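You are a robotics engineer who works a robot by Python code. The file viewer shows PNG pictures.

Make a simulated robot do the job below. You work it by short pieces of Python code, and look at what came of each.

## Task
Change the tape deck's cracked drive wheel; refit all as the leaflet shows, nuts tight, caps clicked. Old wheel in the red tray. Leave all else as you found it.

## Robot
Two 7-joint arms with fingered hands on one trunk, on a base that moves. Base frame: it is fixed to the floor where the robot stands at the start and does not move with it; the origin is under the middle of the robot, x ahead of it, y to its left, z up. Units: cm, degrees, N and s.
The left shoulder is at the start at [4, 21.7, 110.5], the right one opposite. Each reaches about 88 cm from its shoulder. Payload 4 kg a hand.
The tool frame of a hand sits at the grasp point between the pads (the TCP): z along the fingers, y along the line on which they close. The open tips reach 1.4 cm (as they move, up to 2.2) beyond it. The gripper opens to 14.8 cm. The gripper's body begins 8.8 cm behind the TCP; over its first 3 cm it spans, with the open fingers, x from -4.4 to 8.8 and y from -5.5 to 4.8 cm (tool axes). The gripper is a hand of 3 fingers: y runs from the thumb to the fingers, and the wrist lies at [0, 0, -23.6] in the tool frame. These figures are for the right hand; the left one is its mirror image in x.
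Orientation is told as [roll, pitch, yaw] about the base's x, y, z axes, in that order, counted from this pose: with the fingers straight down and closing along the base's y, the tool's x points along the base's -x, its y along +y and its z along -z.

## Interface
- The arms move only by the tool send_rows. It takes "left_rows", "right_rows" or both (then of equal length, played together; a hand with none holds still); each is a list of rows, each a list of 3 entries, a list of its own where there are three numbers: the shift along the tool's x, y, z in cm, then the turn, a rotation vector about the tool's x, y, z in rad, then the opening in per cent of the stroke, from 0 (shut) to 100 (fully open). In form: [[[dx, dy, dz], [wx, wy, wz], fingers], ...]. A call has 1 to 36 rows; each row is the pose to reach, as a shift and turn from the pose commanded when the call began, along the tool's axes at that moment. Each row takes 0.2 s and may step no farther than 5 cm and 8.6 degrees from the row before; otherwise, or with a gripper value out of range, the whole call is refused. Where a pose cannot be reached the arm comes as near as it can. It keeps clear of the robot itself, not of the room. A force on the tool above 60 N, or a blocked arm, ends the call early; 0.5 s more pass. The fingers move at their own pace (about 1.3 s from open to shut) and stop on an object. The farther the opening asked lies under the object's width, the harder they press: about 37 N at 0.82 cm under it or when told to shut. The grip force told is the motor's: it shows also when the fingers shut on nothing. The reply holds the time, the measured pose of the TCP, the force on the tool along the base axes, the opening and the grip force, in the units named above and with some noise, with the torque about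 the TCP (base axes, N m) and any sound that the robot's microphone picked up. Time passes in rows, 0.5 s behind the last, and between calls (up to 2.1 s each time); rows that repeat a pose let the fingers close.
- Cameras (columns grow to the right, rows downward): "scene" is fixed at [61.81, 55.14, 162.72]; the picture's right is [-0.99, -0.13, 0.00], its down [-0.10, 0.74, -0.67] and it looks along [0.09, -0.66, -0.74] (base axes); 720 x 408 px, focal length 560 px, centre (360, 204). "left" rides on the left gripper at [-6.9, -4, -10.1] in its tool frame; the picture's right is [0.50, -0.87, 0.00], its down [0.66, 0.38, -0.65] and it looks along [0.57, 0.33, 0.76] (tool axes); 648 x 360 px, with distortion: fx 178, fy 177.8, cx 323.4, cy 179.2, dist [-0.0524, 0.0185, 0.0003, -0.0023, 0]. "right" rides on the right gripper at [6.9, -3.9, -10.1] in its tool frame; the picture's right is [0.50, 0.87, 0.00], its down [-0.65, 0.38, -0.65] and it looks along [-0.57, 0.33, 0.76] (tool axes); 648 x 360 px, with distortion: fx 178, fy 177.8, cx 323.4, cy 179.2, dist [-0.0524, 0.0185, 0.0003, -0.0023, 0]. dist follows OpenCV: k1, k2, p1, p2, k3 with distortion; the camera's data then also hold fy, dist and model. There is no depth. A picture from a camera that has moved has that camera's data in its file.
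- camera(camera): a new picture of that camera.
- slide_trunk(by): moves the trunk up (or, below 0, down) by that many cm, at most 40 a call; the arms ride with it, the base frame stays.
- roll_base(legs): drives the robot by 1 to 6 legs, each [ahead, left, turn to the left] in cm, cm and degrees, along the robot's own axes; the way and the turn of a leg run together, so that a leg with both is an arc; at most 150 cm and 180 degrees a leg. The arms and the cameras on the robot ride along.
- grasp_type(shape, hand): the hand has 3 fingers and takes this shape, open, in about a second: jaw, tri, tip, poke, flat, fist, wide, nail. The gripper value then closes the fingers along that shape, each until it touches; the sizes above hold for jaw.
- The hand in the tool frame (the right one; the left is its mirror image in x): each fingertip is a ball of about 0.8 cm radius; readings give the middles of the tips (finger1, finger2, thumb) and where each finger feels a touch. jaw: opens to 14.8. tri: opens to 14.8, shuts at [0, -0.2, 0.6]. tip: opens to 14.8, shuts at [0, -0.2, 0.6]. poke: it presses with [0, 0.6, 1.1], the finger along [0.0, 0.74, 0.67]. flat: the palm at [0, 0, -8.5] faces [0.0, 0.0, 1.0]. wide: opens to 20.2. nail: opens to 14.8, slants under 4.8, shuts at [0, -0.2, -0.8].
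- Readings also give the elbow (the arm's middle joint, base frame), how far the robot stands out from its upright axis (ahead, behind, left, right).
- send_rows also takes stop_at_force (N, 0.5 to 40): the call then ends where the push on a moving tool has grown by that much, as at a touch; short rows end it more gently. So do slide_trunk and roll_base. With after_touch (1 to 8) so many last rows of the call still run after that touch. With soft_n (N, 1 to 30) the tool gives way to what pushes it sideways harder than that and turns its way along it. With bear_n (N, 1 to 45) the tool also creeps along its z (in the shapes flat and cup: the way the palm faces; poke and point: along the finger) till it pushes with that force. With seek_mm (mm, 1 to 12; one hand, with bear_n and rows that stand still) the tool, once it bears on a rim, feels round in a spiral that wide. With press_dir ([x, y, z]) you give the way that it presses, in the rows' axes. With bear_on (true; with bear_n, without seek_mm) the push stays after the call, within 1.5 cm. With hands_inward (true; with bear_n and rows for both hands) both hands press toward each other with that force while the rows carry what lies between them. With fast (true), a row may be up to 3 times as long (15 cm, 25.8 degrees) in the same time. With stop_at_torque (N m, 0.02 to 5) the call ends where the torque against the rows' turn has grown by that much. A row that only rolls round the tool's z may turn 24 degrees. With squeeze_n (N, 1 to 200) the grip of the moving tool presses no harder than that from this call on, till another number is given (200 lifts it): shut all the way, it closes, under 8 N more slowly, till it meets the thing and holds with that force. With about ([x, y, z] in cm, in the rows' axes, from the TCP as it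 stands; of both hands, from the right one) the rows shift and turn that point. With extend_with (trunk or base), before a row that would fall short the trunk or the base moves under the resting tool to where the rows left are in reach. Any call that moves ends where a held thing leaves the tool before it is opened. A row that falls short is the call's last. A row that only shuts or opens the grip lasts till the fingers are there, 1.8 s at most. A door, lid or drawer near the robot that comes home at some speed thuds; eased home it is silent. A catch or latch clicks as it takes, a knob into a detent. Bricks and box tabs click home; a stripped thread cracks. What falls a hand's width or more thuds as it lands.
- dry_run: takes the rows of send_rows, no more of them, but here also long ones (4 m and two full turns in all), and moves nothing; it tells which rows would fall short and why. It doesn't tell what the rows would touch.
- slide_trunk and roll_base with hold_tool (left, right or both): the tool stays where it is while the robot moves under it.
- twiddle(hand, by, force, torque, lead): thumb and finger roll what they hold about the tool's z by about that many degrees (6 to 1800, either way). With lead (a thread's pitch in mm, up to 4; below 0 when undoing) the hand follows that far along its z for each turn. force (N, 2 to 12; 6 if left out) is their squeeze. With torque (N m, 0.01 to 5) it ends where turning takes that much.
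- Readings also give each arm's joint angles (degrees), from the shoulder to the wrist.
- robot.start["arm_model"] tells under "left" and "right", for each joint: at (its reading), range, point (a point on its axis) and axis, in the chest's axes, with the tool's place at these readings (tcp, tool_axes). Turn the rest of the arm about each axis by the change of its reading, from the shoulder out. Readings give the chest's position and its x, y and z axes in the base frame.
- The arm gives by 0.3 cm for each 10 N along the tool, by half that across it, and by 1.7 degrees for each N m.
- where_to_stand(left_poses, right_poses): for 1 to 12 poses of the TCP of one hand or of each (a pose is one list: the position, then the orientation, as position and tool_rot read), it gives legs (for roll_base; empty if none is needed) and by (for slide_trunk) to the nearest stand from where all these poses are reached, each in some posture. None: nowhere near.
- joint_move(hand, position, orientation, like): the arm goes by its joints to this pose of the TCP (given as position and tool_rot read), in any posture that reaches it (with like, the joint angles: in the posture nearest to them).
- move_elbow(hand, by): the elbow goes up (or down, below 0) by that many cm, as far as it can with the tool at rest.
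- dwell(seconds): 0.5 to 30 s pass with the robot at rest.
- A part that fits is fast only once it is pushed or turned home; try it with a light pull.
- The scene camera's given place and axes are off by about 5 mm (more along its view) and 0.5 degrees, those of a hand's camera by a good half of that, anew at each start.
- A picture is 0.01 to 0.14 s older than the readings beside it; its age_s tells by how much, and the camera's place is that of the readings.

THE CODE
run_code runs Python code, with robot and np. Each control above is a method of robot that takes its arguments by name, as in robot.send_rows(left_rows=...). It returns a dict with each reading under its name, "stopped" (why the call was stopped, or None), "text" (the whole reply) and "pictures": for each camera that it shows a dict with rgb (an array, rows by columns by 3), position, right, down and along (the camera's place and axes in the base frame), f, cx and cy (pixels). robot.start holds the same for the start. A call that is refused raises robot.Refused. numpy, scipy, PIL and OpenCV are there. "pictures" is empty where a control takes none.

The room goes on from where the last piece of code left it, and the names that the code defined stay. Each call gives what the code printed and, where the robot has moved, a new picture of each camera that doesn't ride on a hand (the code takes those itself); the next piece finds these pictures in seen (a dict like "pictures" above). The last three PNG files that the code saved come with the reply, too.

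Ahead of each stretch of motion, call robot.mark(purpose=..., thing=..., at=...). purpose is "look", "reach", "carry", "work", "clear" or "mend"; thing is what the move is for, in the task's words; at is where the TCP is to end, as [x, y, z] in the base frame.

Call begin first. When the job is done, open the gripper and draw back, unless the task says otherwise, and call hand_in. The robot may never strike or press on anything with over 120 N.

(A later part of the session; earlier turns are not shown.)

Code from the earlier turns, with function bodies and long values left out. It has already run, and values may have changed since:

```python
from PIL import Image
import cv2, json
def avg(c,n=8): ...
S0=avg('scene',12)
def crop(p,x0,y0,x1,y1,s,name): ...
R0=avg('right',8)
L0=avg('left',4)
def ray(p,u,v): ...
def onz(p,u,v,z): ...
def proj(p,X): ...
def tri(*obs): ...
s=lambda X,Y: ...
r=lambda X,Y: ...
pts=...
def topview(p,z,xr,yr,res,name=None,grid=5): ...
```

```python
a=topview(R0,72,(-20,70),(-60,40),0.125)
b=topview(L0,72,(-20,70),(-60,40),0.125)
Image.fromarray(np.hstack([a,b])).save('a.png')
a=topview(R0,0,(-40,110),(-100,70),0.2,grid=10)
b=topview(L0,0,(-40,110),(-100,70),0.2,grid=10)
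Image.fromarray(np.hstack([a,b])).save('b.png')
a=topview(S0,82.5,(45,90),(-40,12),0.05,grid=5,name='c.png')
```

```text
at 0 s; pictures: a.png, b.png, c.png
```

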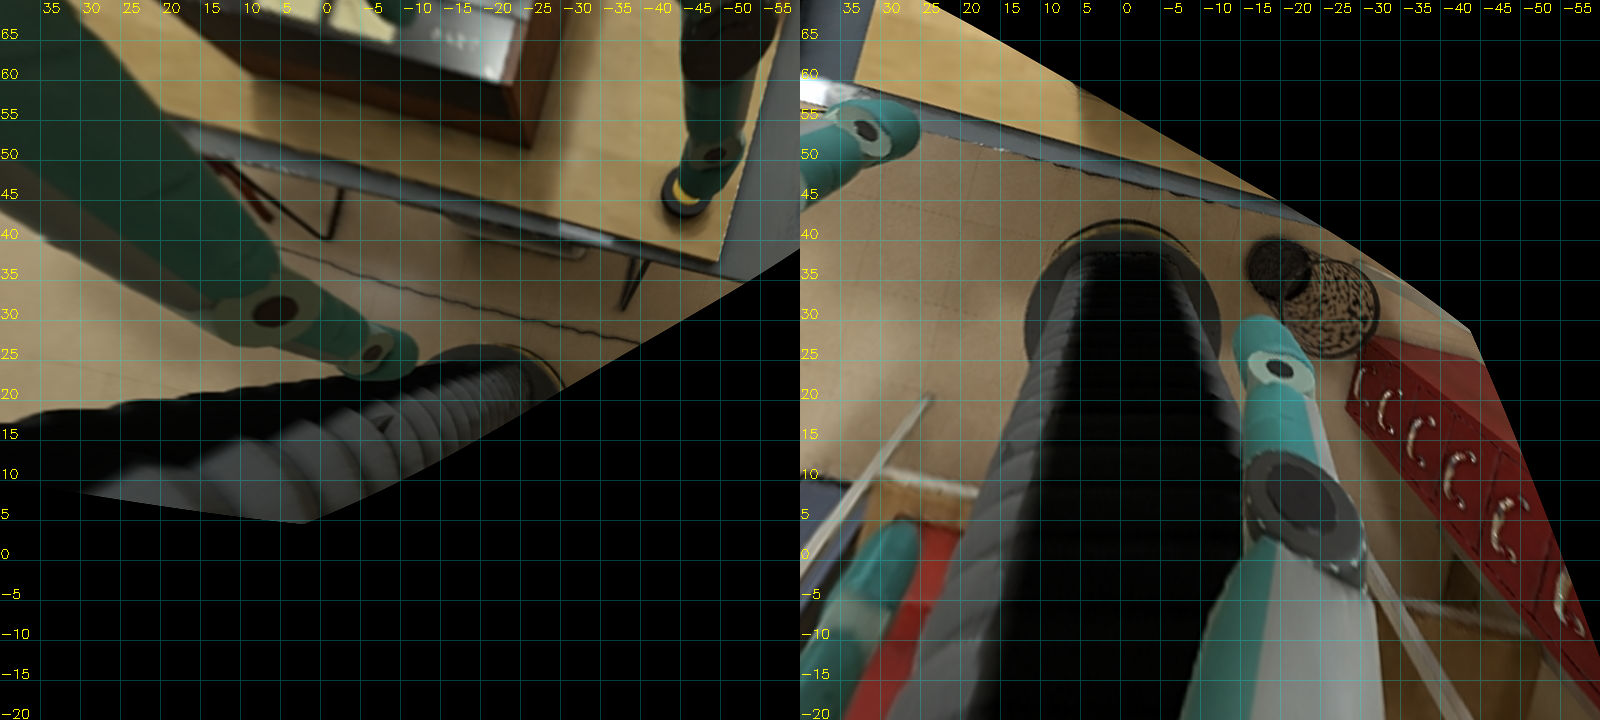

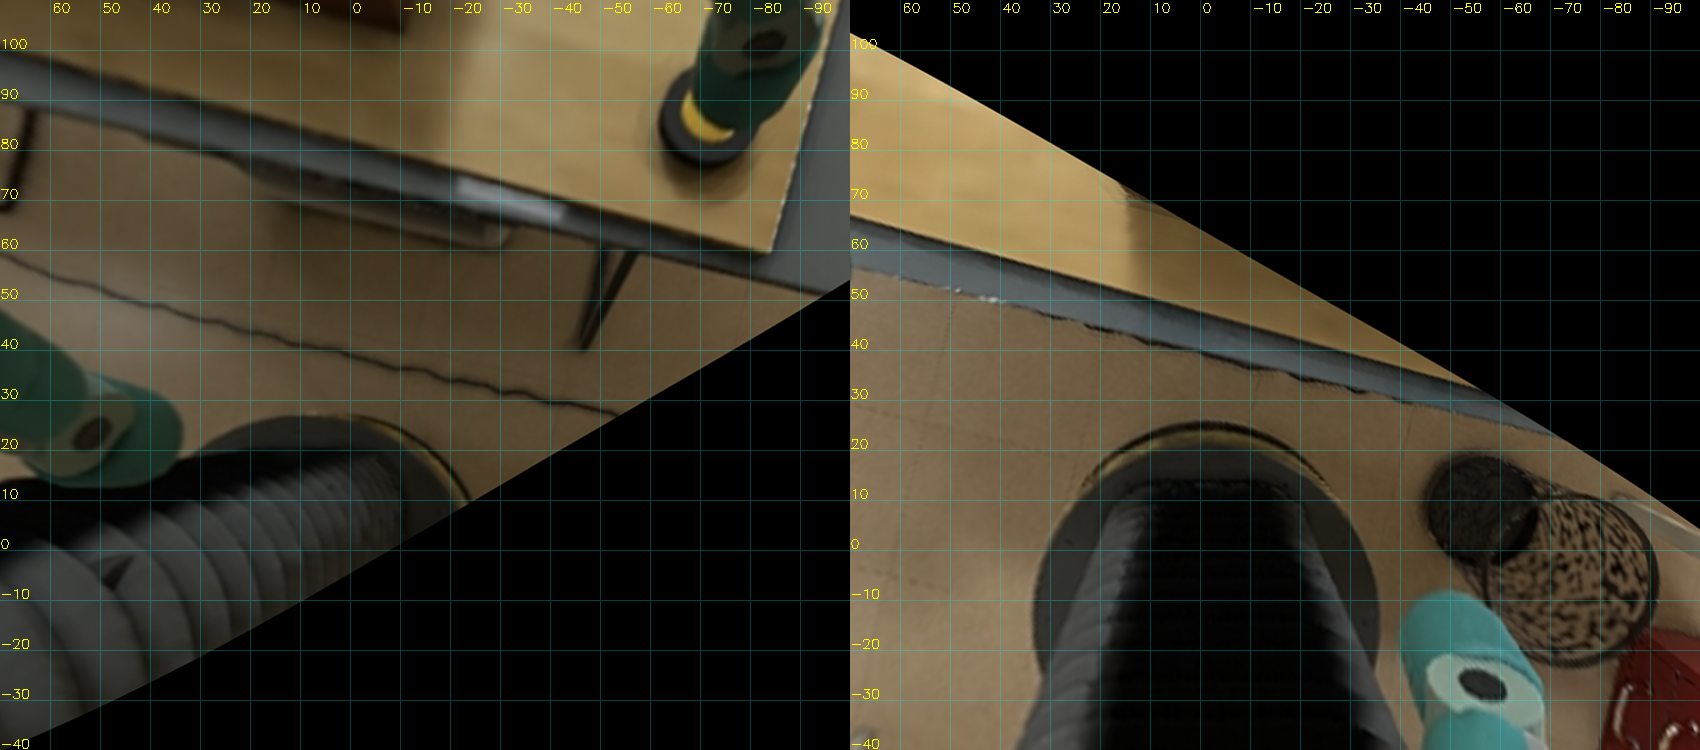

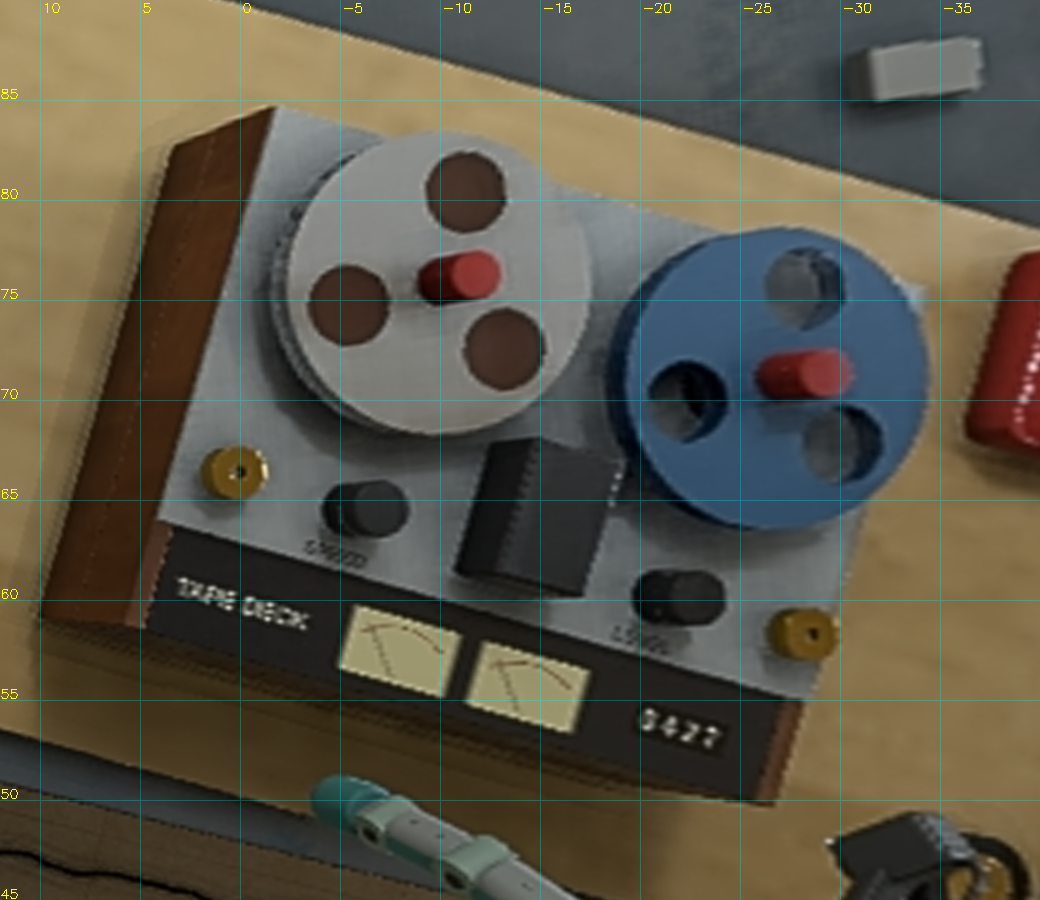

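```python
from scipy.spatial.transform import Rotation as Rot, Slerp
from scipy.optimize import least_squares
RZ0=np.diag([-1.,1,-1])
def rotm(rpy): return Rot.from_euler('xyz',rpy,degrees=True).as_matrix()@RZ0
def rpy_of(R): return Rot.from_matrix(R@RZ0).as_euler('xyz',degrees=True)
HD=-15.3
C0=np.array([67.0,-14.5])
def W(u,v,z,hd=None,c=None):
    h=np.radians(HD if hd is None else hd); c=C0 if c is None else c
    return np.array([c[0]+u*np.cos(h)-v*np.sin(h),c[1]+u*np.sin(h)+v*np.cos(h),z])
def UV(X):
    h=np.radians(HD); d=np.array(X[:2])-C0
    return np.array([d[0]*np.cos(h)+d[1]*np.sin(h),-d[0]*np.sin(h)+d[1]*np.cos(h)]+list(X[2:])).round(2)
for k,v in pts.items(): print(k,UV(tri(*v)[0]))
for k,(X,Y,z) in {'capL':(317,628,87.4),'capR':(485,353,87.4),'blockBL':(518,597,85.7),'blockBR':(559,527,85.7),'blockFR':(711,571,85.7),'blockFL':(676,642,85.7),'blockFLb':(672,684,82.5),'blockBLb':(519,637,82.5),'plateBL':(63,801,82.5),'wheel':(1042,290,75.2),'tray1':(462,62,77),'tray2':(643,108,77),'tray3':(575,232,77),'tray4':(385,178,77)}.items():
    print(k,UV(onz(*s(X,Y),z)))
AM=robot.start['arm_model']
def fk(hand,q):
    m=AM[hand]; T=np.eye(4); pts_=[]
    for i in range(7):
        a=np.array(m['axis'][i]);a/=np.linalg.norm(a); p=np.array(m['point'][i])
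        pts_.append((T@np.r_[p,1])[:3])
        Ri=Rot.from_rotvec(a*np.radians(q[i]-m['at'][i])).as_matrix()
        Ti=np.eye(4);Ti[:3,:3]=Ri;Ti[:3,3]=p-Ri@p; T=T@Ti
    return (T@np.r_[m['tcp'],1])[:3],T[:3,:3]@np.array(m['tool_axes']).T,pts_
def ik(hand,p,R,q0):
    lo,hi=np.array(AM[hand]['range']).T
    def f(q):
        pp,RR,_=fk(hand,q); return np.r_[pp-p,30*Rot.from_matrix(RR@R.T).as_rotvec(),0.002*(q-q0)]
    o=least_squares(f,np.clip(q0,lo+1,hi-1),bounds=(lo,hi)); return o.x,np.linalg.norm(o.fun[:6])
D=48
for hand,lst in {'right':[(6,8.6,87,0),(6,-8.6,87,0),(-4.3,14.6,84,0),(-4.3,-14.6,84,0),(14,-34,76,0),(-14,-36.5,75,0),(-15,-25,75,0),(4,0,80,0)],
                 'left':[(6,8.6,83,55),(6,-8.6,83,5),(9,31,74,55),(-9,31,74,5),(-3,0,85,-30),(-3,0,85,90),(-3,33,95,-30)]}.items():
    for u,v,z,y in lst:
        q,e=ik(hand,np.array([D+u-.5,v,z-110.4]),rotm([0,0,y]),np.array(AM[hand]['at']))
        print(hand,(u,v,z,y),q.round(),round(e,2),fk(hand,q)[2][3].round())
print(robot.where_to_stand(right_poses=[list(W(6,8.6,87))+[0,0,HD],list(W(14,-34,76))+[0,0,HD],list(W(-15,-25,75))+[0,0,HD]],left_poses=[list(W(6,-8.6,83))+[0,0,HD],list(W(9,31,74))+[0,0,HD+55]])['text'])
```

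```text
nutR [ -5.08 -14.26  84.14]
nutL [-5.01 14.91 83.99]
knobR [-5.04 -7.62 84.8 ]
knobL [-5.02  8.41 84.91]
capR [ 6.06 -8.19 87.38]
FRtop [-13.54 -16.44  82.18]
FLtop [-13.58  16.72  82.59]
FLbot [-13.44  17.11  74.21]
plateFR [ -7.86 -16.52  82.37]
plateFL [-7.94 17.25 82.64]
plateBR [ 13.44 -16.6   82.43]
capL [ 6.32  8.67 87.4 ]
capR [ 6.2  -8.38 87.4 ]
blockBL [ 0.18  2.72 85.7 ]
blockBR [ 4.00e-02 -1.53e+00  8.57e+01]
blockFR [-6.58 -1.65 85.7 ]
blockFL [-6.52  2.49 85.7 ]
blockFLb [-6.42  2.05 82.5 ]
blockBLb [ 0.3   2.14 82.5 ]
plateBL [13.71 16.97 82.5 ]
wheel [-13.74 -35.93  75.2 ]
tray1 [ 20.38 -39.87  77.  ]
tray2 [  9.7  -39.91  77.  ]
tray3 [  9.44 -28.85  77.  ]
tray4 [ 20.26 -29.02  77.  ]
right (6, 8.6, 87, 0) [  85.   -5.  -81.   62. -139.  119.  116.] 0.0 [ 40. -16.  -2.]
right (6, -8.6, 87, 0) [  83.   21.  -79.   86. -138.  121.  112.] 0.0 [ 39. -32.  -3.]
right (-4.3, 14.6, 84, 0) [  79.   -9.  -81.   79. -145.  122.  134.] 0.0 [ 39. -13.  -6.]
right (-4.3, -14.6, 84, 0) [  76.   36.  -77.  115. -141.  123.  124.] 0.0 [ 34. -41.  -7.]
right (14, -34, 76, 0) [  75.   35.  -79.   53. -133.  102.   76.] 0.0 [ 34. -40.  -8.]
right (-14, -36.5, 75, 0) [  60.   75.  -81.  126. -136.   94.  114.] 0.0 [ 15. -56.  -6.]
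right (-15, -25, 75, 0) [  58.   58.  -78.  134. -148.  110.  129.] 0.0 [ 22. -51. -11.]
right (4, 0, 80, 0) [  76.   10.  -81.   81. -143.  116.  121.] 0.0 [ 39. -25.  -8.]
left (6, 8.6, 83, 55) [  87.   21.  -93.   85. -125.  104.   -4.] 0.0 [39. 32. -2.]
left (6, -8.6, 83, 5) [  90.   -5.  -99.   61. -116.   99.  -49.] 0.0 [40. 15. -0.]
left (9, 31, 74, 55) [  80.   41.  -97.   74. -120.   89.  -27.] 0.0 [33. 43. -5.]
left (-9, 31, 74, 5) [  83.   61. -108.  119. -130.   85.  -48.] 0.0 [23. 52. -3.]
left (-3, 0, 85, -30) [  94.   13. -100.  100. -117.   97.  -63.] 0.0 [40. 27.  2.]
left (-3, 0, 85, 90) [  81.   13.  -82.  100. -139.  121.   44.] 0.0 [39. 27. -5.]
left (-3, 33, 95, -30) [ 113.   59. -107.  108. -113.  109. -107.] 0.0 [24. 52.  8.]
legs: None
by: None
at 0 s; pictures: scene
```

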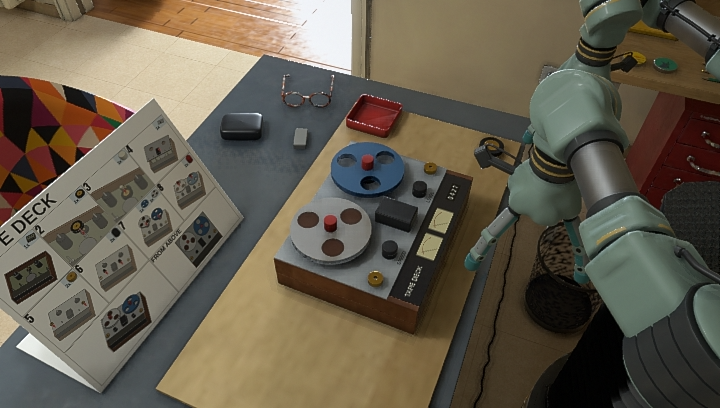

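```python
def wts(**k):
    r=robot.where_to_stand(**k); return r['text'].replace('\n',' | ')
for n,a in {'capL':(6,8.6,87),'capR':(6,-8.6,87),'tray':(14,-34,76),'front':(-15,-25,75),'wheel':(-14,-36,75)}.items():
    print('R',n,wts(right_poses=[[float(x) for x in W(*a)]+[0,0,HD]]))
for n,a,y in [('reelR',(6,-8.6,83),5),('reelL',(6,8.6,83),55),('park',(9,31,74),55)]:
    print('L',n,wts(left_poses=[[float(x) for x in W(*a)]+[0,0,HD+y]]))
print(wts(right_poses=[[float(x) for x in W(*a)]+[0,0,HD] for a in [(6,8.6,87),(14,-34,76),(-15,-25,75)]]))
```

```text
R capL legs: [[22.5, 0.0, 0.0]] | by: 0.0
R capR legs: [[15.0, 0.0, 0.0]] | by: 0.0
R tray legs: [[22.5, -7.5, 0.0]] | by: -20.0
R front legs: [] | by: 0.0
R wheel legs: [] | by: 0.0
L reelR legs: [[22.5, -7.5, 0.0], [0.0, 0.0, -15.0]] | by: 0.0
L reelL legs: [[22.5, 0.0, 0.0], [0.0, 0.0, -15.0]] | by: 0.0
L park legs: [[30.0, 0.0, 0.0]] | by: -20.0
legs: [[15.0, -7.5, 0.0], [0.0, 0.0, 30.0]] | by: 10.0
at 0 s; pictures: scene
```

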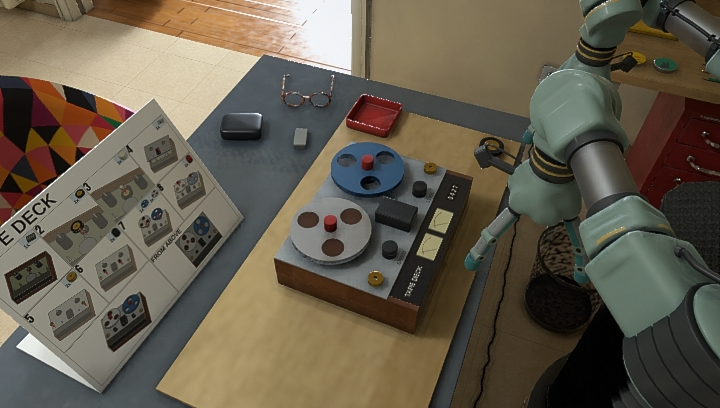

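```python
LAST=robot.start
def pose(hand,r=None):
    r=r or LAST
    return np.array(r[hand+'_position'],float),rotm(r[hand+'_tool_rot'])
def rel(p0,R0,p,R,g):
    return [[float(x) for x in R0.T@(p-p0)],[float(x) for x in Rot.from_matrix(R0.T@R).as_rotvec()],float(g)]
p0,Rr=pose('right')
rows=[rel(p0,Rr,np.array([48+u,v,z]),rotm([0,0,0]),50) for u,v,z in [(6,-8.6,92),(6,8.6,92),(6,8.6,87),(-5,14.6,84),(-15,-25,75),(14,-34,80),(14,-34,76),(4,-25,75)]]
print(robot.dry_run(right_rows=rows)['text'])
p0,Rr=pose('left')
rows=[rel(p0,Rr,np.array([48+u,v,z]),rotm([0,0,y]),50) for u,v,z,y in [(6,8.6,83,55),(6,8.6,92,55),(9,31,74,55),(6,-8.6,92,5),(6,-8.6,83,5),(-9,31,74,5)]]
print(robot.dry_run(left_rows=rows)['text'])
```

```text
right hand would fall short: row 2, 3, 4, 5 (row 2: the arm would meet the other arm; short by 13.6 cm and 0.0 degrees; another posture of the arm reaches the last pose; with extend_with the robot looks for a place from which the rows are in reach)
right fingertips at the last pose, as now bent (base frame): [[44.8, -21.0, 74.5], [59.0, -21.0, 74.5], [51.9, -33.3, 74.5]]
every row is in reach
left fingertips at the last pose, as now bent (base frame): [[45.7, 35.8, 73.5], [31.5, 34.5, 73.4], [39.7, 22.9, 73.5]]
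at 0 s; pictures: scene
```

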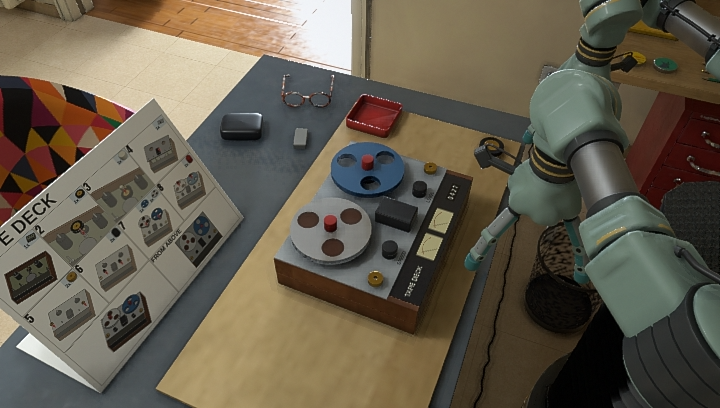

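```python
def show(r,hand=None,keys=None):
    global LAST
    LAST=r
    out=['t=%s'%r.get('time_s')]
    if r.get('stopped'): out.append('STOPPED: %s'%r['stopped'])
    for h in ([hand] if hand else ['left','right']):
        out.append('%s pos %s uv %s rot %s F %s M %s w %s gf %s'%(h,r[h+'_position'],UV(r[h+'_position']),r[h+'_tool_rot'],r[h+'_wrist_force'],r[h+'_moment'],r[h+'_width'],r[h+'_gripper_force']))
    std={'stopped','text','pictures','time_s','trunk travel left (down, up)','robot x, y, heading','stands out','chest position','chest axes'}
    for k,v in r.items():
        if k in std: continue
        if k.split('_',1)[-1] in ('position','tool_rot','wrist_force','moment','width','gripper_force','shape','fingertips','joint angles','elbow'): continue
        out.append('%s: %s'%(k,v))
    print(' | '.join(out))
robot.mark(purpose='reach',thing='tape deck',at=[45.7,-39.5,95.5])
r=robot.roll_base(legs=[[20.6,0.0,-15.4]])
print(r['text']); LAST=r
```

```text
time_s: 2.6
left_position: [65.14, -10.64, 101.47]
left_tool_rot: [0.0, 0.1, -15.4]
left_wrist_force: [0.2, 0.7, 0.1]
left_moment: [0.01, 0.01, 0.01]
left_width: 14.81
left_gripper_force: 0.1
left_shape: jaw
left_fingertips: [[-7.21, 4.08, 0.61], [7.06, 4.13, 0.65], [-0.01, -8.25, 0.64]]
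left_joint angles: [110.5, 19.8, -90.8, 99.8, -107.4, 113.5, -46.9]
left_elbow: [64.85, 17.34, 123.12]
right_position: [45.53, -40.55, 95.47]
right_tool_rot: [0.1, 0.1, -15.4]
right_wrist_force: [-0.3, -0.4, 1.2]
right_moment: [0.02, 0.02, -0.02]
right_width: 14.78
right_gripper_force: 0.0
right_shape: jaw
right_fingertips: [[7.16, 4.08, 0.61], [-7.15, 4.06, 0.63], [0.0, -8.21, 0.62]]
right_joint angles: [89.0, 65.4, -68.3, 133.5, -124.7, 133.0, 110.9]
right_elbow: [27.27, -60.14, 111.56]
trunk travel left (down, up): [-27.5, 23.1]
robot x, y, heading: [20.72, -3.05, -15.3]
stands out: [54.5, 27.6, 36.7, 60.8]
chest position: [20.93, -3.01, 110.46]
chest axes: [[0.9641, -0.2656, -0.0037], [0.2656, 0.9641, 0.0012], [0.0033, -0.0021, 1.0]]
at 3 s; pictures: scene
```

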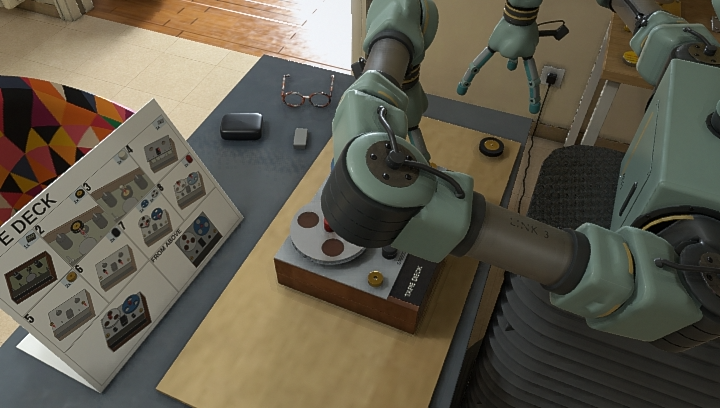

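```python
L1=avg('left',6); R1=avg('right',6); S1=avg('scene',6)
crop(L1,0,0,648,360,2.5,'a.png'); crop(R1,0,0,648,360,2.5,'b.png'); crop(S1,440,110,550,190,8,'c.png')
```

```text
at 3 s; pictures: a.png, b.png, c.png
```

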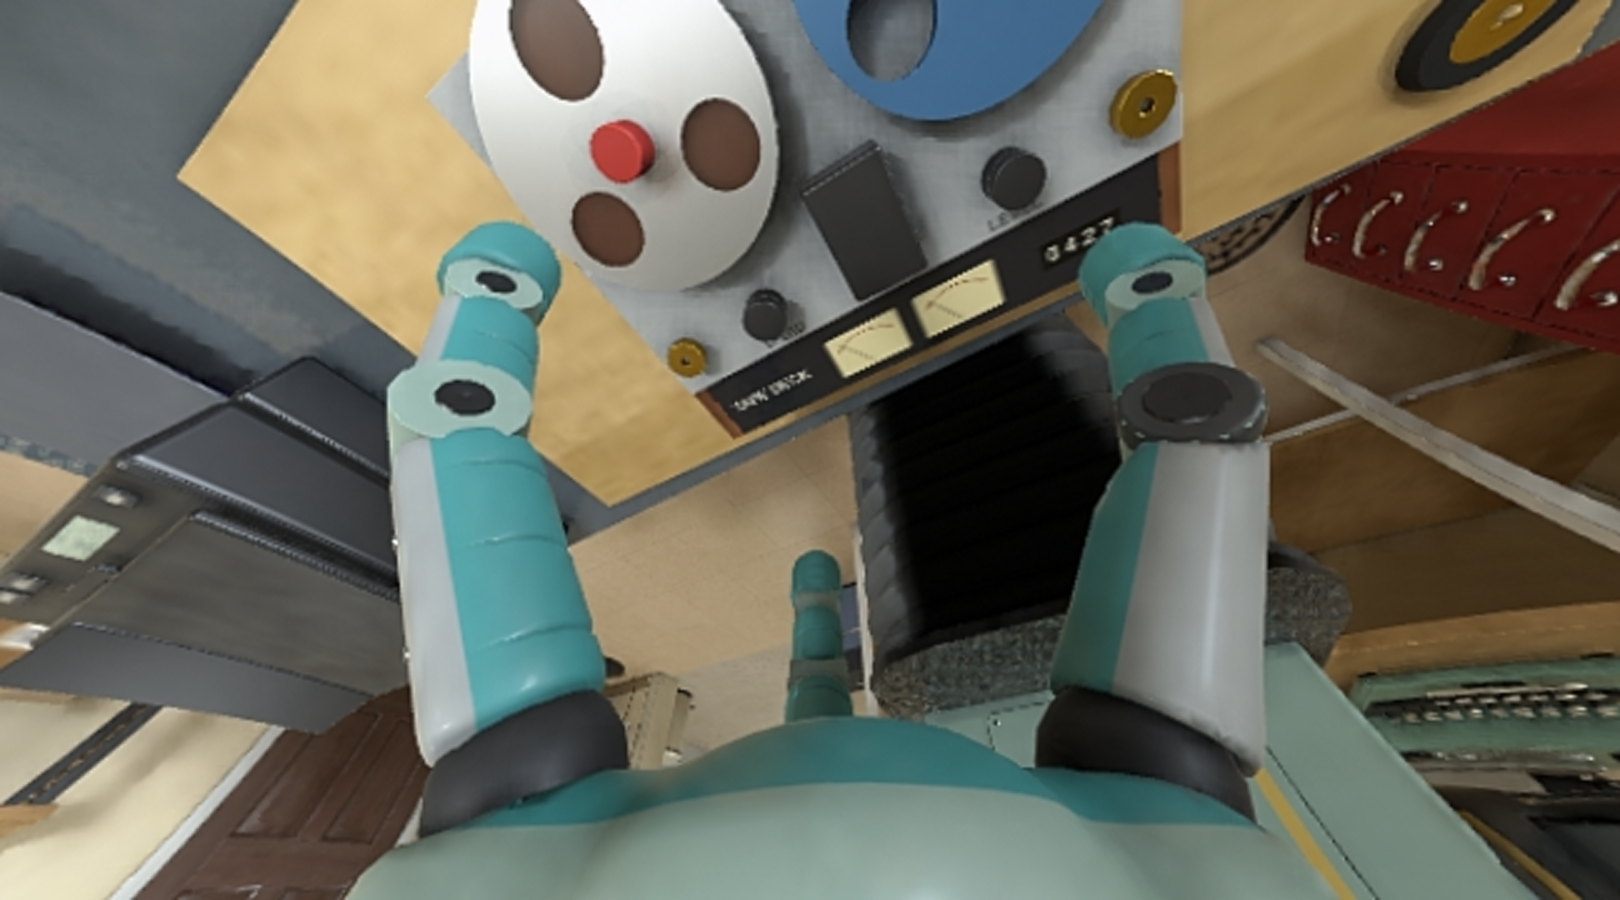

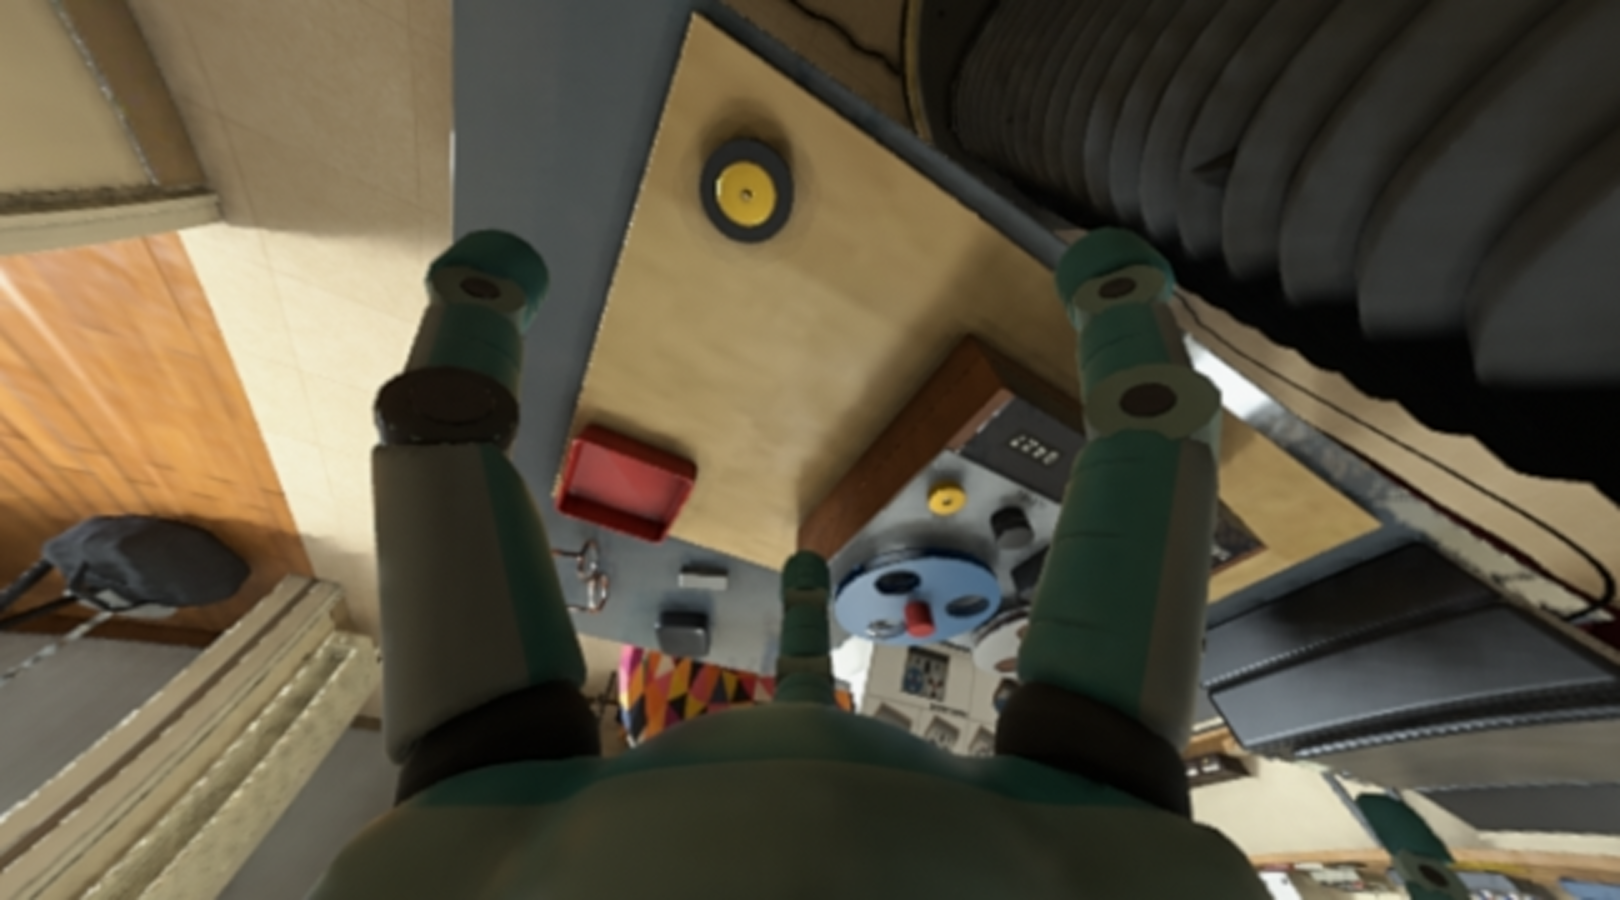

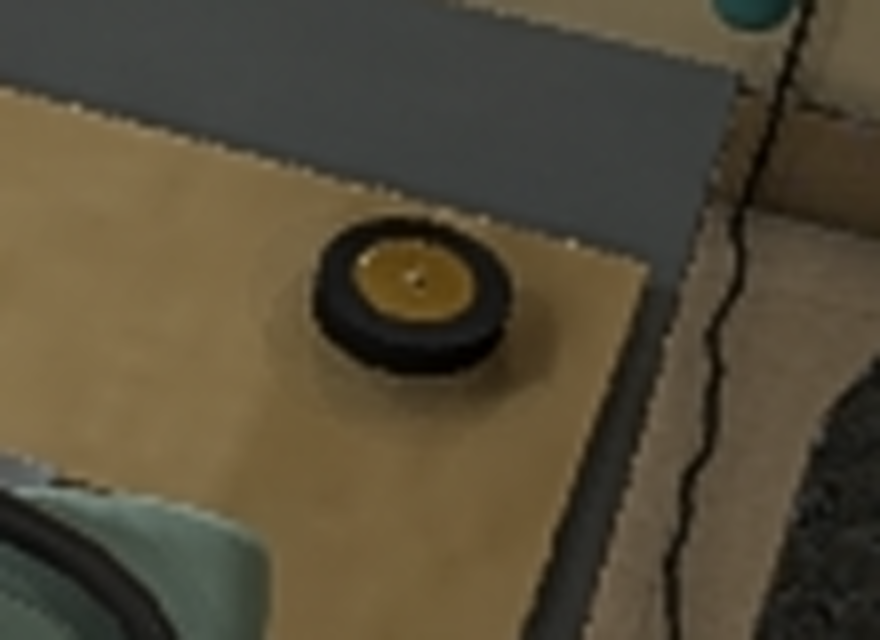

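```python
crop(L1,160,0,340,190,7,'a.png'); crop(L1,310,0,490,150,7,'b.png'); crop(R1,320,120,430,270,8,'c.png')
```

```text
at 3 s; pictures: a.png, b.png, c.png
```

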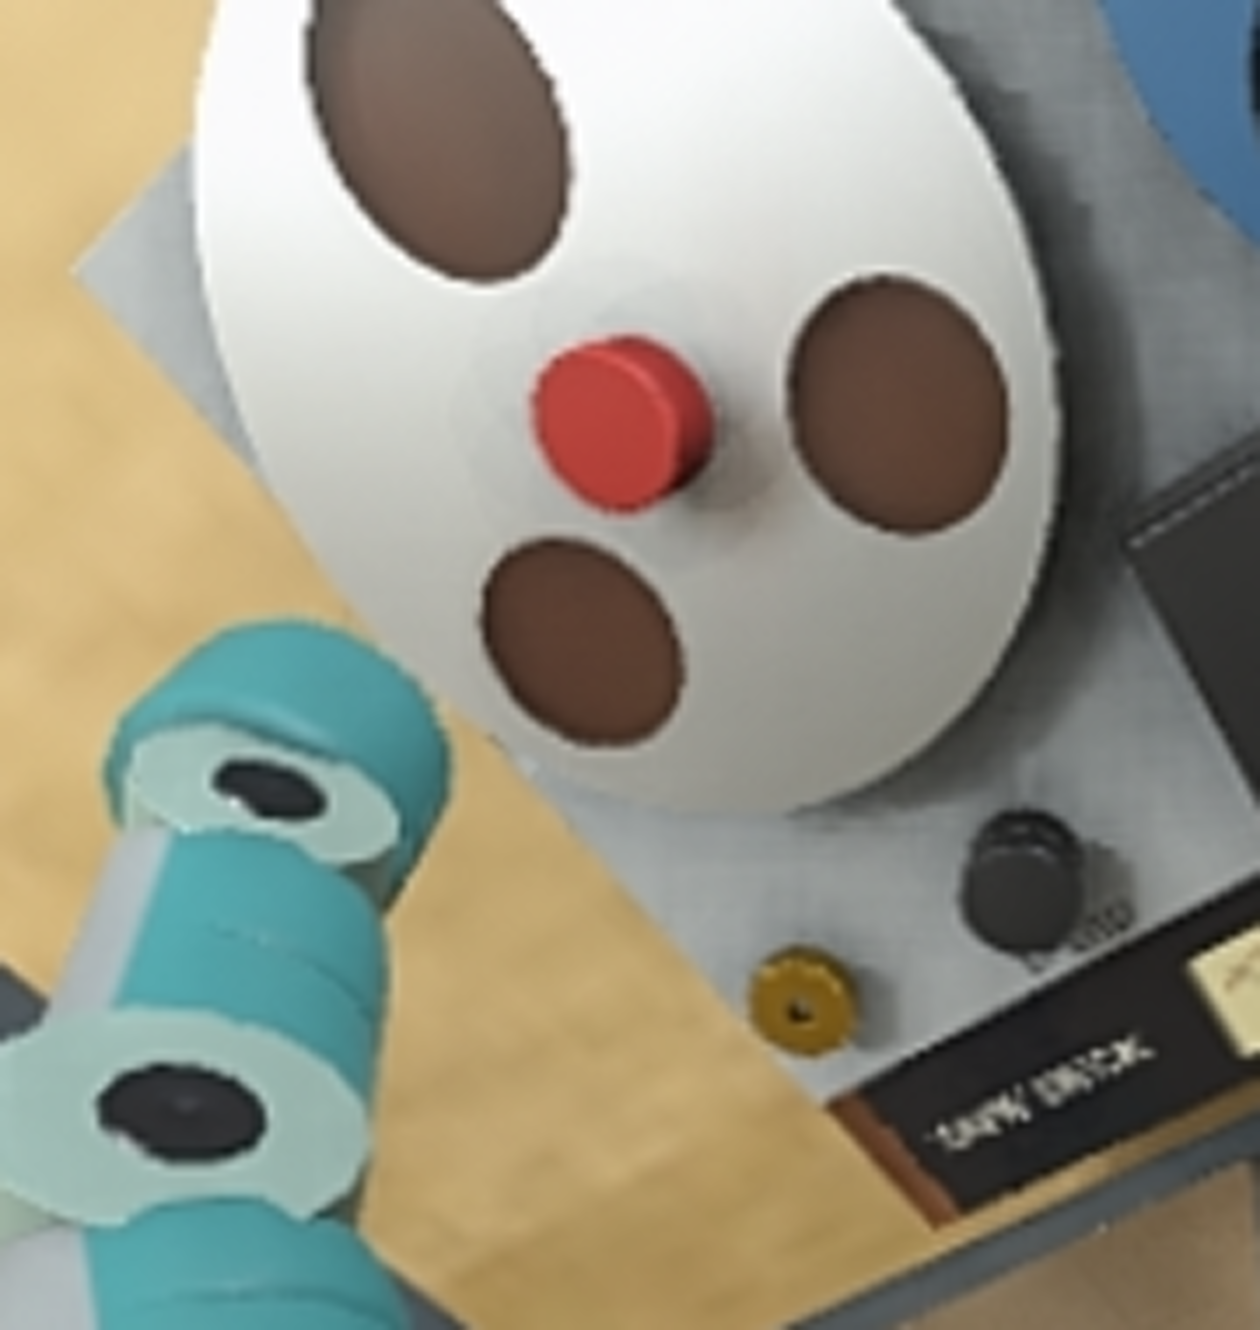

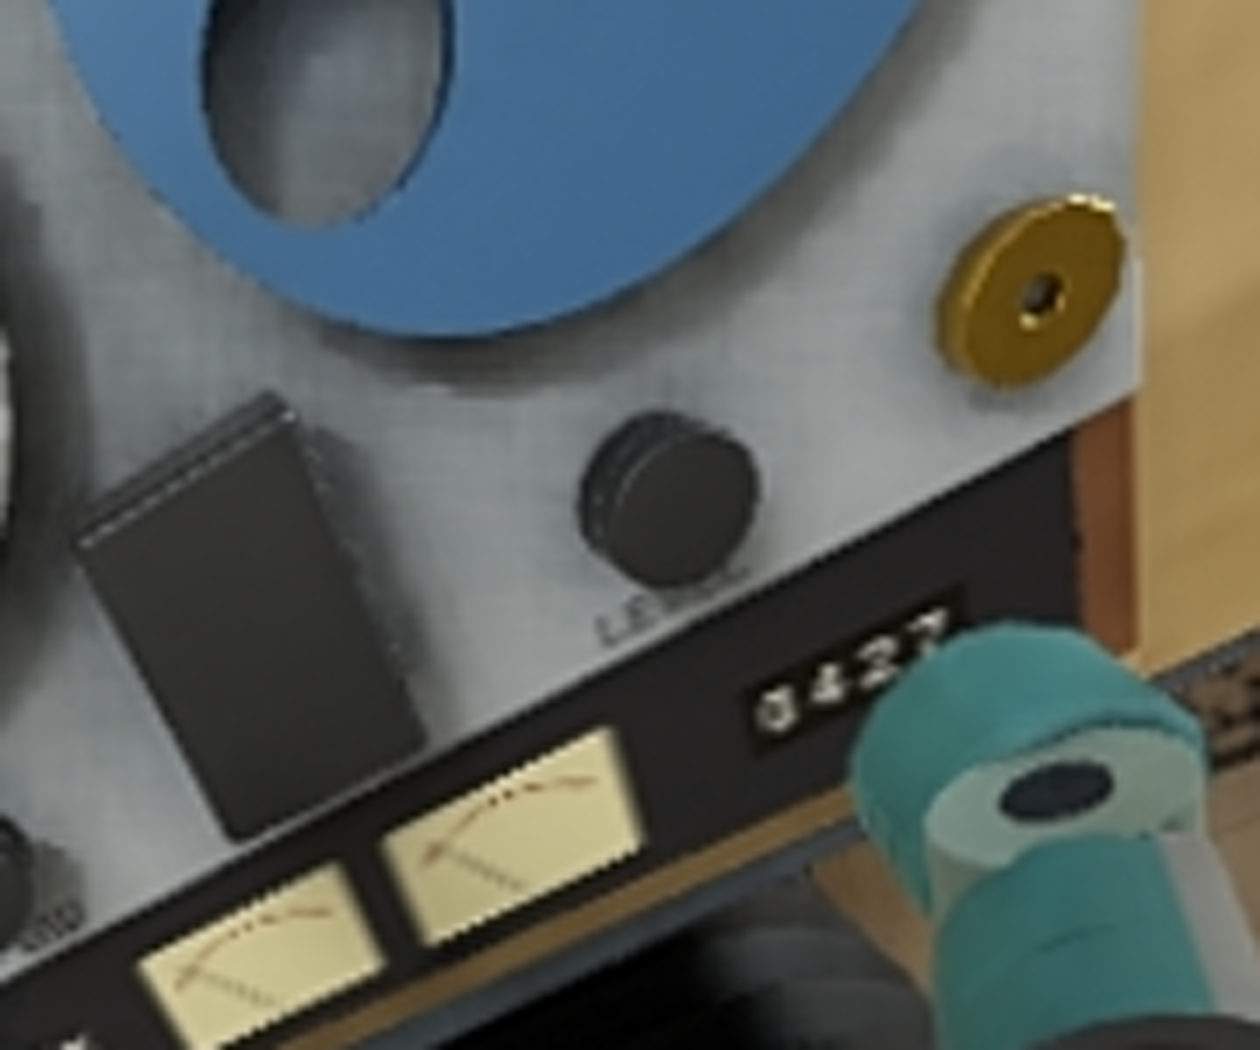

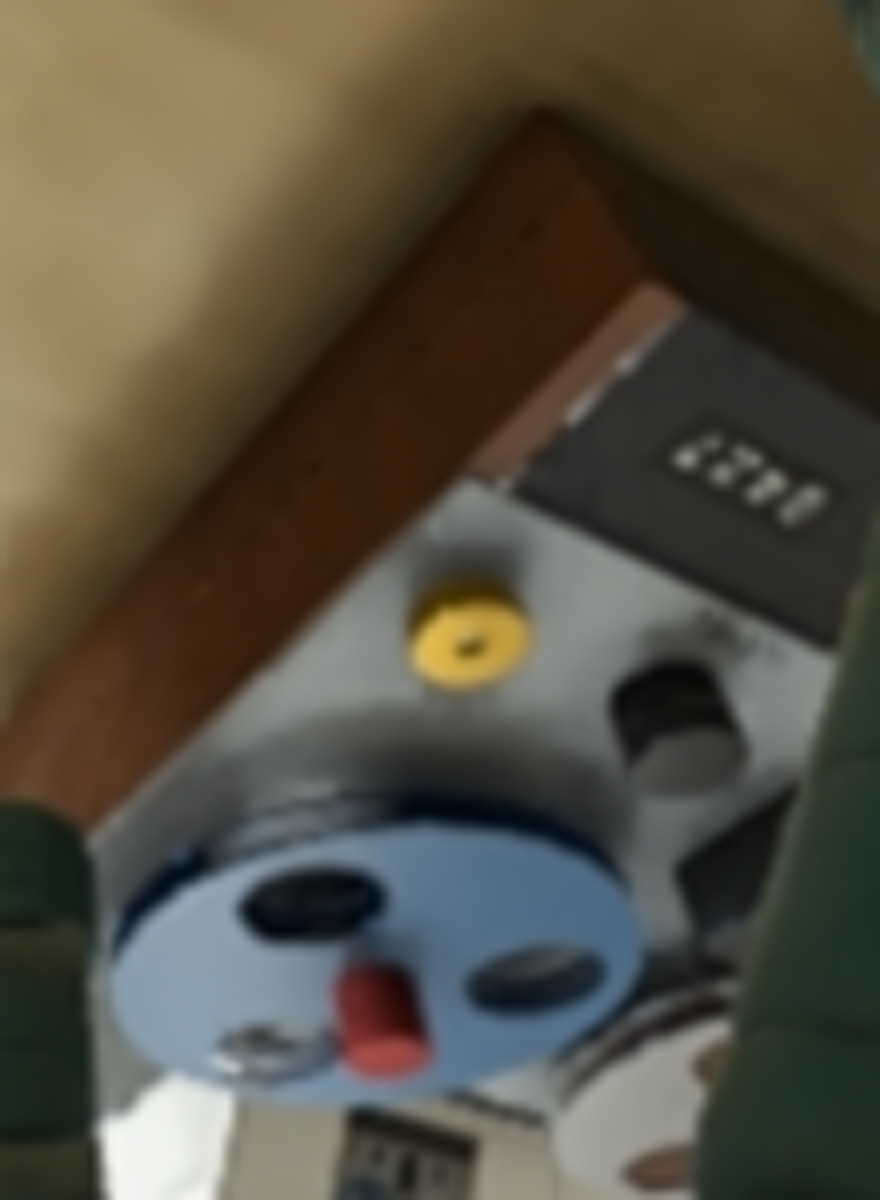

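```python
for p,n in [(S0,'scene'),(S1,'scene'),(R0,'right'),(R1,'right'),(L0,'left'),(L1,'left')]: p['cam']=n
CAL={c:np.zeros(6) for c in ['scene','left','right']}
def cal(p,x=None):
    x=CAL[p['cam']] if x is None else x
    A=np.stack([p['right'],p['down'],p['along']],1).astype(float)
    u_,_,vt=np.linalg.svd(A); A=u_@vt
    q=dict(p); q['position']=np.array(p['position'])+A@x[:3]
    B=A@Rot.from_rotvec(np.radians(x[3:])).as_matrix()
    q['right'],q['down'],q['along']=B.T
    return q
def cp(p,x0,y0,sc):
    o=0 if p['cam']=='scene' else .5
    return lambda X,Y:(p,x0+X/sc-o,y0+Y/sc-o)
la=cp(L1,160,0,7); lb=cp(L1,310,0,7); rc=cp(R1,320,120,8); lf=cp(L1,0,0,2.5); rf=cp(R1,0,0,2.5); l0=cp(L0,0,0,2); s1=cp(S1,440,110,8); sa=cp(S0,0,90,4); rb=cp(R0,120,20,6)
s=cp(S0,260,80,4.5); r0=cp(R0,220,150,7)
OBS={'nutR':[s(767,388),r0(392,513),lb(1042,295),rc(470,646)],
'nutL':[s(520,887),r0(992,808),la(799,1011)],
'knobR':[s(719,476),r0(563,620),lb(688,510),rc(690,762)],
'knobL':[s(585,748),r0(890,783),la(1020,902)],
'capR':[s(485,353),r0(332,802),rc(388,1055)],
'capL':[s(317,628),la(606,431)],
'FRtop':[s(958,440),r0(525,283),rc(648,278)],
'FLtop':[s(714,1020),r0(1195,715),la(938,1230),rf(1268,545)],
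'FLbot':[s(692,1143),r0(1143,540)],
'FRbot':[r0(552,108),rc(542,103)],
'plateFR':[s(838,402),r0(393,388),lb(1140,388),rc(463,478)],
'plateFL':[s(572,985),r0(1075,772),la(826,1103)],
'plateBR':[s(408,276),r0(55,655)],
'plateBL':[s(63,801),la(70,269)],
'blkBL':[s(518,597),la(1130,547)],'blkBR':[s(559,527),lb(298,415)],'blkFR':[s(711,571),lb(427,745)],'blkFL':[s(676,642),lb(235,843)],
'bFR':[s1(650,265),rb(463,118),rf(695,12)],'bBL':[sa(625,1193),r0(890,912),lf(177,178)],'bFL':[l0(335,183),lf(608,506),rf(1383,525)],
'wheel':[s1(416,280),rf(746,195),lf(1510,12)],
'm1':[s(703,790),lb(137,965),r0(945,665)],'m2':[s(797,575),lb(612,725)],'m3':[s(758,668),lb(382,838),r0(822,593)],'m4':[s(826,711),lb(388,962),r0(920,563)],'m5':[s(872,594),lb(648,843),r0(785,478)],
}
GEO0=dict(cx=67,cy=-14.5,hd=-15.3,zb=74,zt=82.5,zf=82.3,hw=16.8,hl=13.5,pf=-7.9,nu=-5,nv=14.6,nz=84,kv=8,kz=84.9,cu=6.2,cv=8.5,cz=87.4,b0=0,b1=-6.5,bv=2.1,bz=85.7)
def model(g):
    w=lambda u,v,z:W(u,v,z,g['hd'],np.array([g['cx'],g['cy']]))
    return {'nutR':w(g['nu'],-g['nv'],g['nz']),'nutL':w(g['nu'],g['nv'],g['nz']),'knobR':w(g['nu'],-g['kv'],g['kz']),'knobL':w(g['nu'],g['kv'],g['kz']),
    'capR':w(g['cu'],-g['cv'],g['cz']),'capL':w(g['cu'],g['cv'],g['cz']),'FRtop':w(-g['hl'],-g['hw'],g['zf']),'FLtop':w(-g['hl'],g['hw'],g['zf']),
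    'FRbot':w(-g['hl'],-g['hw'],g['zb']),'FLbot':w(-g['hl'],g['hw'],g['zb']),'plateFR':w(g['pf'],-g['hw'],g['zt']),'plateFL':w(g['pf'],g['hw'],g['zt']),
    'plateBR':w(g['hl'],-g['hw'],g['zt']),'plateBL':w(g['hl'],g['hw'],g['zt']),'blkBL':w(g['b0'],g['bv'],g['bz']),'blkBR':w(g['b0'],-g['bv'],g['bz']),'blkFL':w(g['b1'],g['bv'],g['bz']),'blkFR':w(g['b1'],-g['bv'],g['bz'])}
KNOWN={}   # name -> (xy, sigma) felt by the fingers
def BA(verbose=True):
    global GEO,PT
    gk=list(GEO0); free=[k for k in OBS if k not in model(GEO0)]
    x0=np.r_[np.zeros(18),[GEO0[k] for k in gk],np.concatenate([tri(*OBS[k])[0] for k in free])]
    def un(x):
        c={n:x[6*i:6*i+6] for i,n in enumerate(['scene','left','right'])}
        g=dict(zip(gk,x[18:18+len(gk)])); M=model(g)
        for i,k in enumerate(free): M[k]=x[18+len(gk)+3*i:][:3]
        return c,g,M
    def f(x,lab=None):
        c,g,M=un(x); res=[]; cache={}
        for k,ob in OBS.items():
            for p,u,v in ob:
                if id(p) not in cache: cache[id(p)]=cal(p,c[p['cam']])
                e=(proj(cache[id(p)],M[k])[0]-[u,v]); res+=list(e/0.5)
                if lab is not None and np.abs(e).max()>0.9: lab.append((k,p['cam'],e.round(1)))
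        res+=list(c['scene']/[.4,.4,.7,.4,.4,.4])
        for n in ['left','right']: res+=list(c[n]/[.2,.2,.3,.25,.25,.25])
        for k in ['bFR','bBL','bFL']: res.append((M[k][2]-g['zb'])/.03)
        for k,(val,sg) in KNOWN.items():
            if k in g: res.append((g[k]-val)/sg)
            else: res+=list((M[k][:len(val)]-val)/sg)
        return np.array(res)
    o=least_squares(f,x0,loss='soft_l1',f_scale=2); c,GEO,PT=un(o.x); CAL.update(c)
    cov=np.sqrt(np.diag(np.linalg.pinv(o.jac.T@o.jac)))
    lab=[];f(o.x,lab)
    if verbose:
        print({k:v.round(2).tolist() for k,v in c.items()}); print({k:(round(float(v),2),round(float(cov[18+i]),2)) for i,(k,v) in enumerate(GEO.items())}); print('big',lab,'rms',np.sqrt(np.mean(o.fun**2)))
BA()
HD=GEO['hd']; C0=np.array([GEO['cx'],GEO['cy']])
for k in ['bFR','bBL','bFL','wheel']: print(k,UV(PT[k]))
```

```text
{'scene': [-0.06, 0.32, -0.03, 0.29, 0.23, -0.32], 'left': [-0.02, 0.03, 0.09, -0.24, -0.19, -0.16], 'right': [-0.03, -0.07, -0.35, -0.06, -0.31, 0.14]}
{'cx': (66.81, 0.17), 'cy': (-14.47, 0.16), 'hd': (-15.41, 0.14), 'zb': (74.41, 0.22), 'zt': (82.83, 0.2), 'zf': (82.54, 0.2), 'hw': (16.88, 0.06), 'hl': (13.46, 0.05), 'pf': (-7.94, 0.06), 'nu': (-4.98, 0.05), 'nv': (14.62, 0.06), 'nz': (84.34, 0.2), 'kv': (8.03, 0.05), 'kz': (85.12, 0.2), 'cu': (6.22, 0.05), 'cv': (8.53, 0.05), 'cz': (87.57, 0.2), 'b0': (0.08, 0.05), 'b1': (-6.55, 0.06), 'bv': (2.18, 0.03), 'bz': (85.61, 0.2)}
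big [('FLtop', 'scene', array([-0.5,  4.1])), ('FLbot', 'scene', array([0.5, 1.4])), ('FRbot', 'right', array([ 0.3, -1. ])), ('FRbot', 'right', array([-0.6, -0.9])), ('bFL', 'right', array([-0.2,  1.1]))] rms 0.9615636936208533
bFR [-19.98 -41.27  74.4 ]
bBL [22.04 42.56 74.4 ]
bFL [-19.45  42.6   74.41]
wheel [-13.85 -35.47  76.15]
at 3 s; pictures: none, as the robot has not moved
```

```python
def circ(c,r,n=90):
    t=np.linspace(0,2*np.pi,n); return np.array(c)+np.stack([r*np.cos(t),r*np.sin(t),0*t],1)
def over(p,box,sc,curves,name=None,gain=1.0):
    x0,y0,x1,y1=box; q=cal(p); o=0 if p['cam']=='scene' else .5
    im=cv2.resize(np.clip(p['rgb'][y0:y1,x0:x1]*gain,0,255).astype(np.uint8),None,fx=sc,fy=sc,interpolation=cv2.INTER_CUBIC)
    for cv_ in curves:
        for X,Y in (proj(q,cv_)+o-[x0,y0])*sc-.5:
            if abs(X)<1e4 and abs(Y)<1e4: cv2.circle(im,(int(round(X)),int(round(Y))),1,(0,255,0),-1)
    if name: Image.fromarray(im).save(name)
    return im
g=GEO
cs=[]
for sg in (1,-1):
    cs+=[circ(W(g['cu'],sg*g['cv'],84.85),7.4),circ(W(g['cu'],sg*g['cv'],83.4),7.4,40),circ(W(g['cu'],sg*g['cv'],g['cz']),1.2,20),circ(W(g['nu'],sg*g['nv'],g['nz']),1.5,20),circ(W(g['nu'],sg*g['kv'],g['kz']),1.35,20)]
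cs+=[circ(PT['wheel']-[0,0,.1],2.8,30),circ(np.r_[PT['wheel'][:2],74.4],2.8,30)]
over(S0,(270,130,510,310),6,cs,'a.png',1.3); over(L1,(160,0,490,190),4.5,cs,'b.png'); over(R1,(260,40,430,270),5,cs,'c.png',1.3)
for n,ob in {'appl':[lf(305,357),l0(0,0)]}.items(): pass
for X,Y in [(305,357),(235,400),(120,460),(190,515),(75,622),(0,690),(320,730)]:
    o,d=ray(cal(L1),*lf(X,Y)[1:]); print((X,Y),'at table',UV(o+d*(73.2-o[2])/d[2]),'at v=51',UV(o+d*(51-UV(o)[1])/(UV(o+d)[1]-UV(o)[1])))
```

```text
(305, 357) at table [10.98 53.72 73.2 ] at v=51 [10.67 51.22 74.96]
(235, 400) at table [12.13 66.21 73.2 ] at v=51 [10.37 51.2  81.8 ]
(120, 460) at table [14.55 88.03 73.2 ] at v=51 [10.27 51.16 89.12]
(190, 515) at table [ 6.82 95.05 73.2 ] at v=51 [ 5.64 50.89 90.87]
(75, 622) at table [  3.96 146.29  73.2 ] at v=51 [ 4.16 50.87 98.08]
(0, 690) at table [  0.79 193.06  73.2 ] at v=51 [  3.33  51.04 101.29]
(320, 730) at table [-47.03 185.28  73.2 ] at v=51 [-10.08  51.3  100.81]
at 3 s; pictures: a.png, b.png, c.png
```

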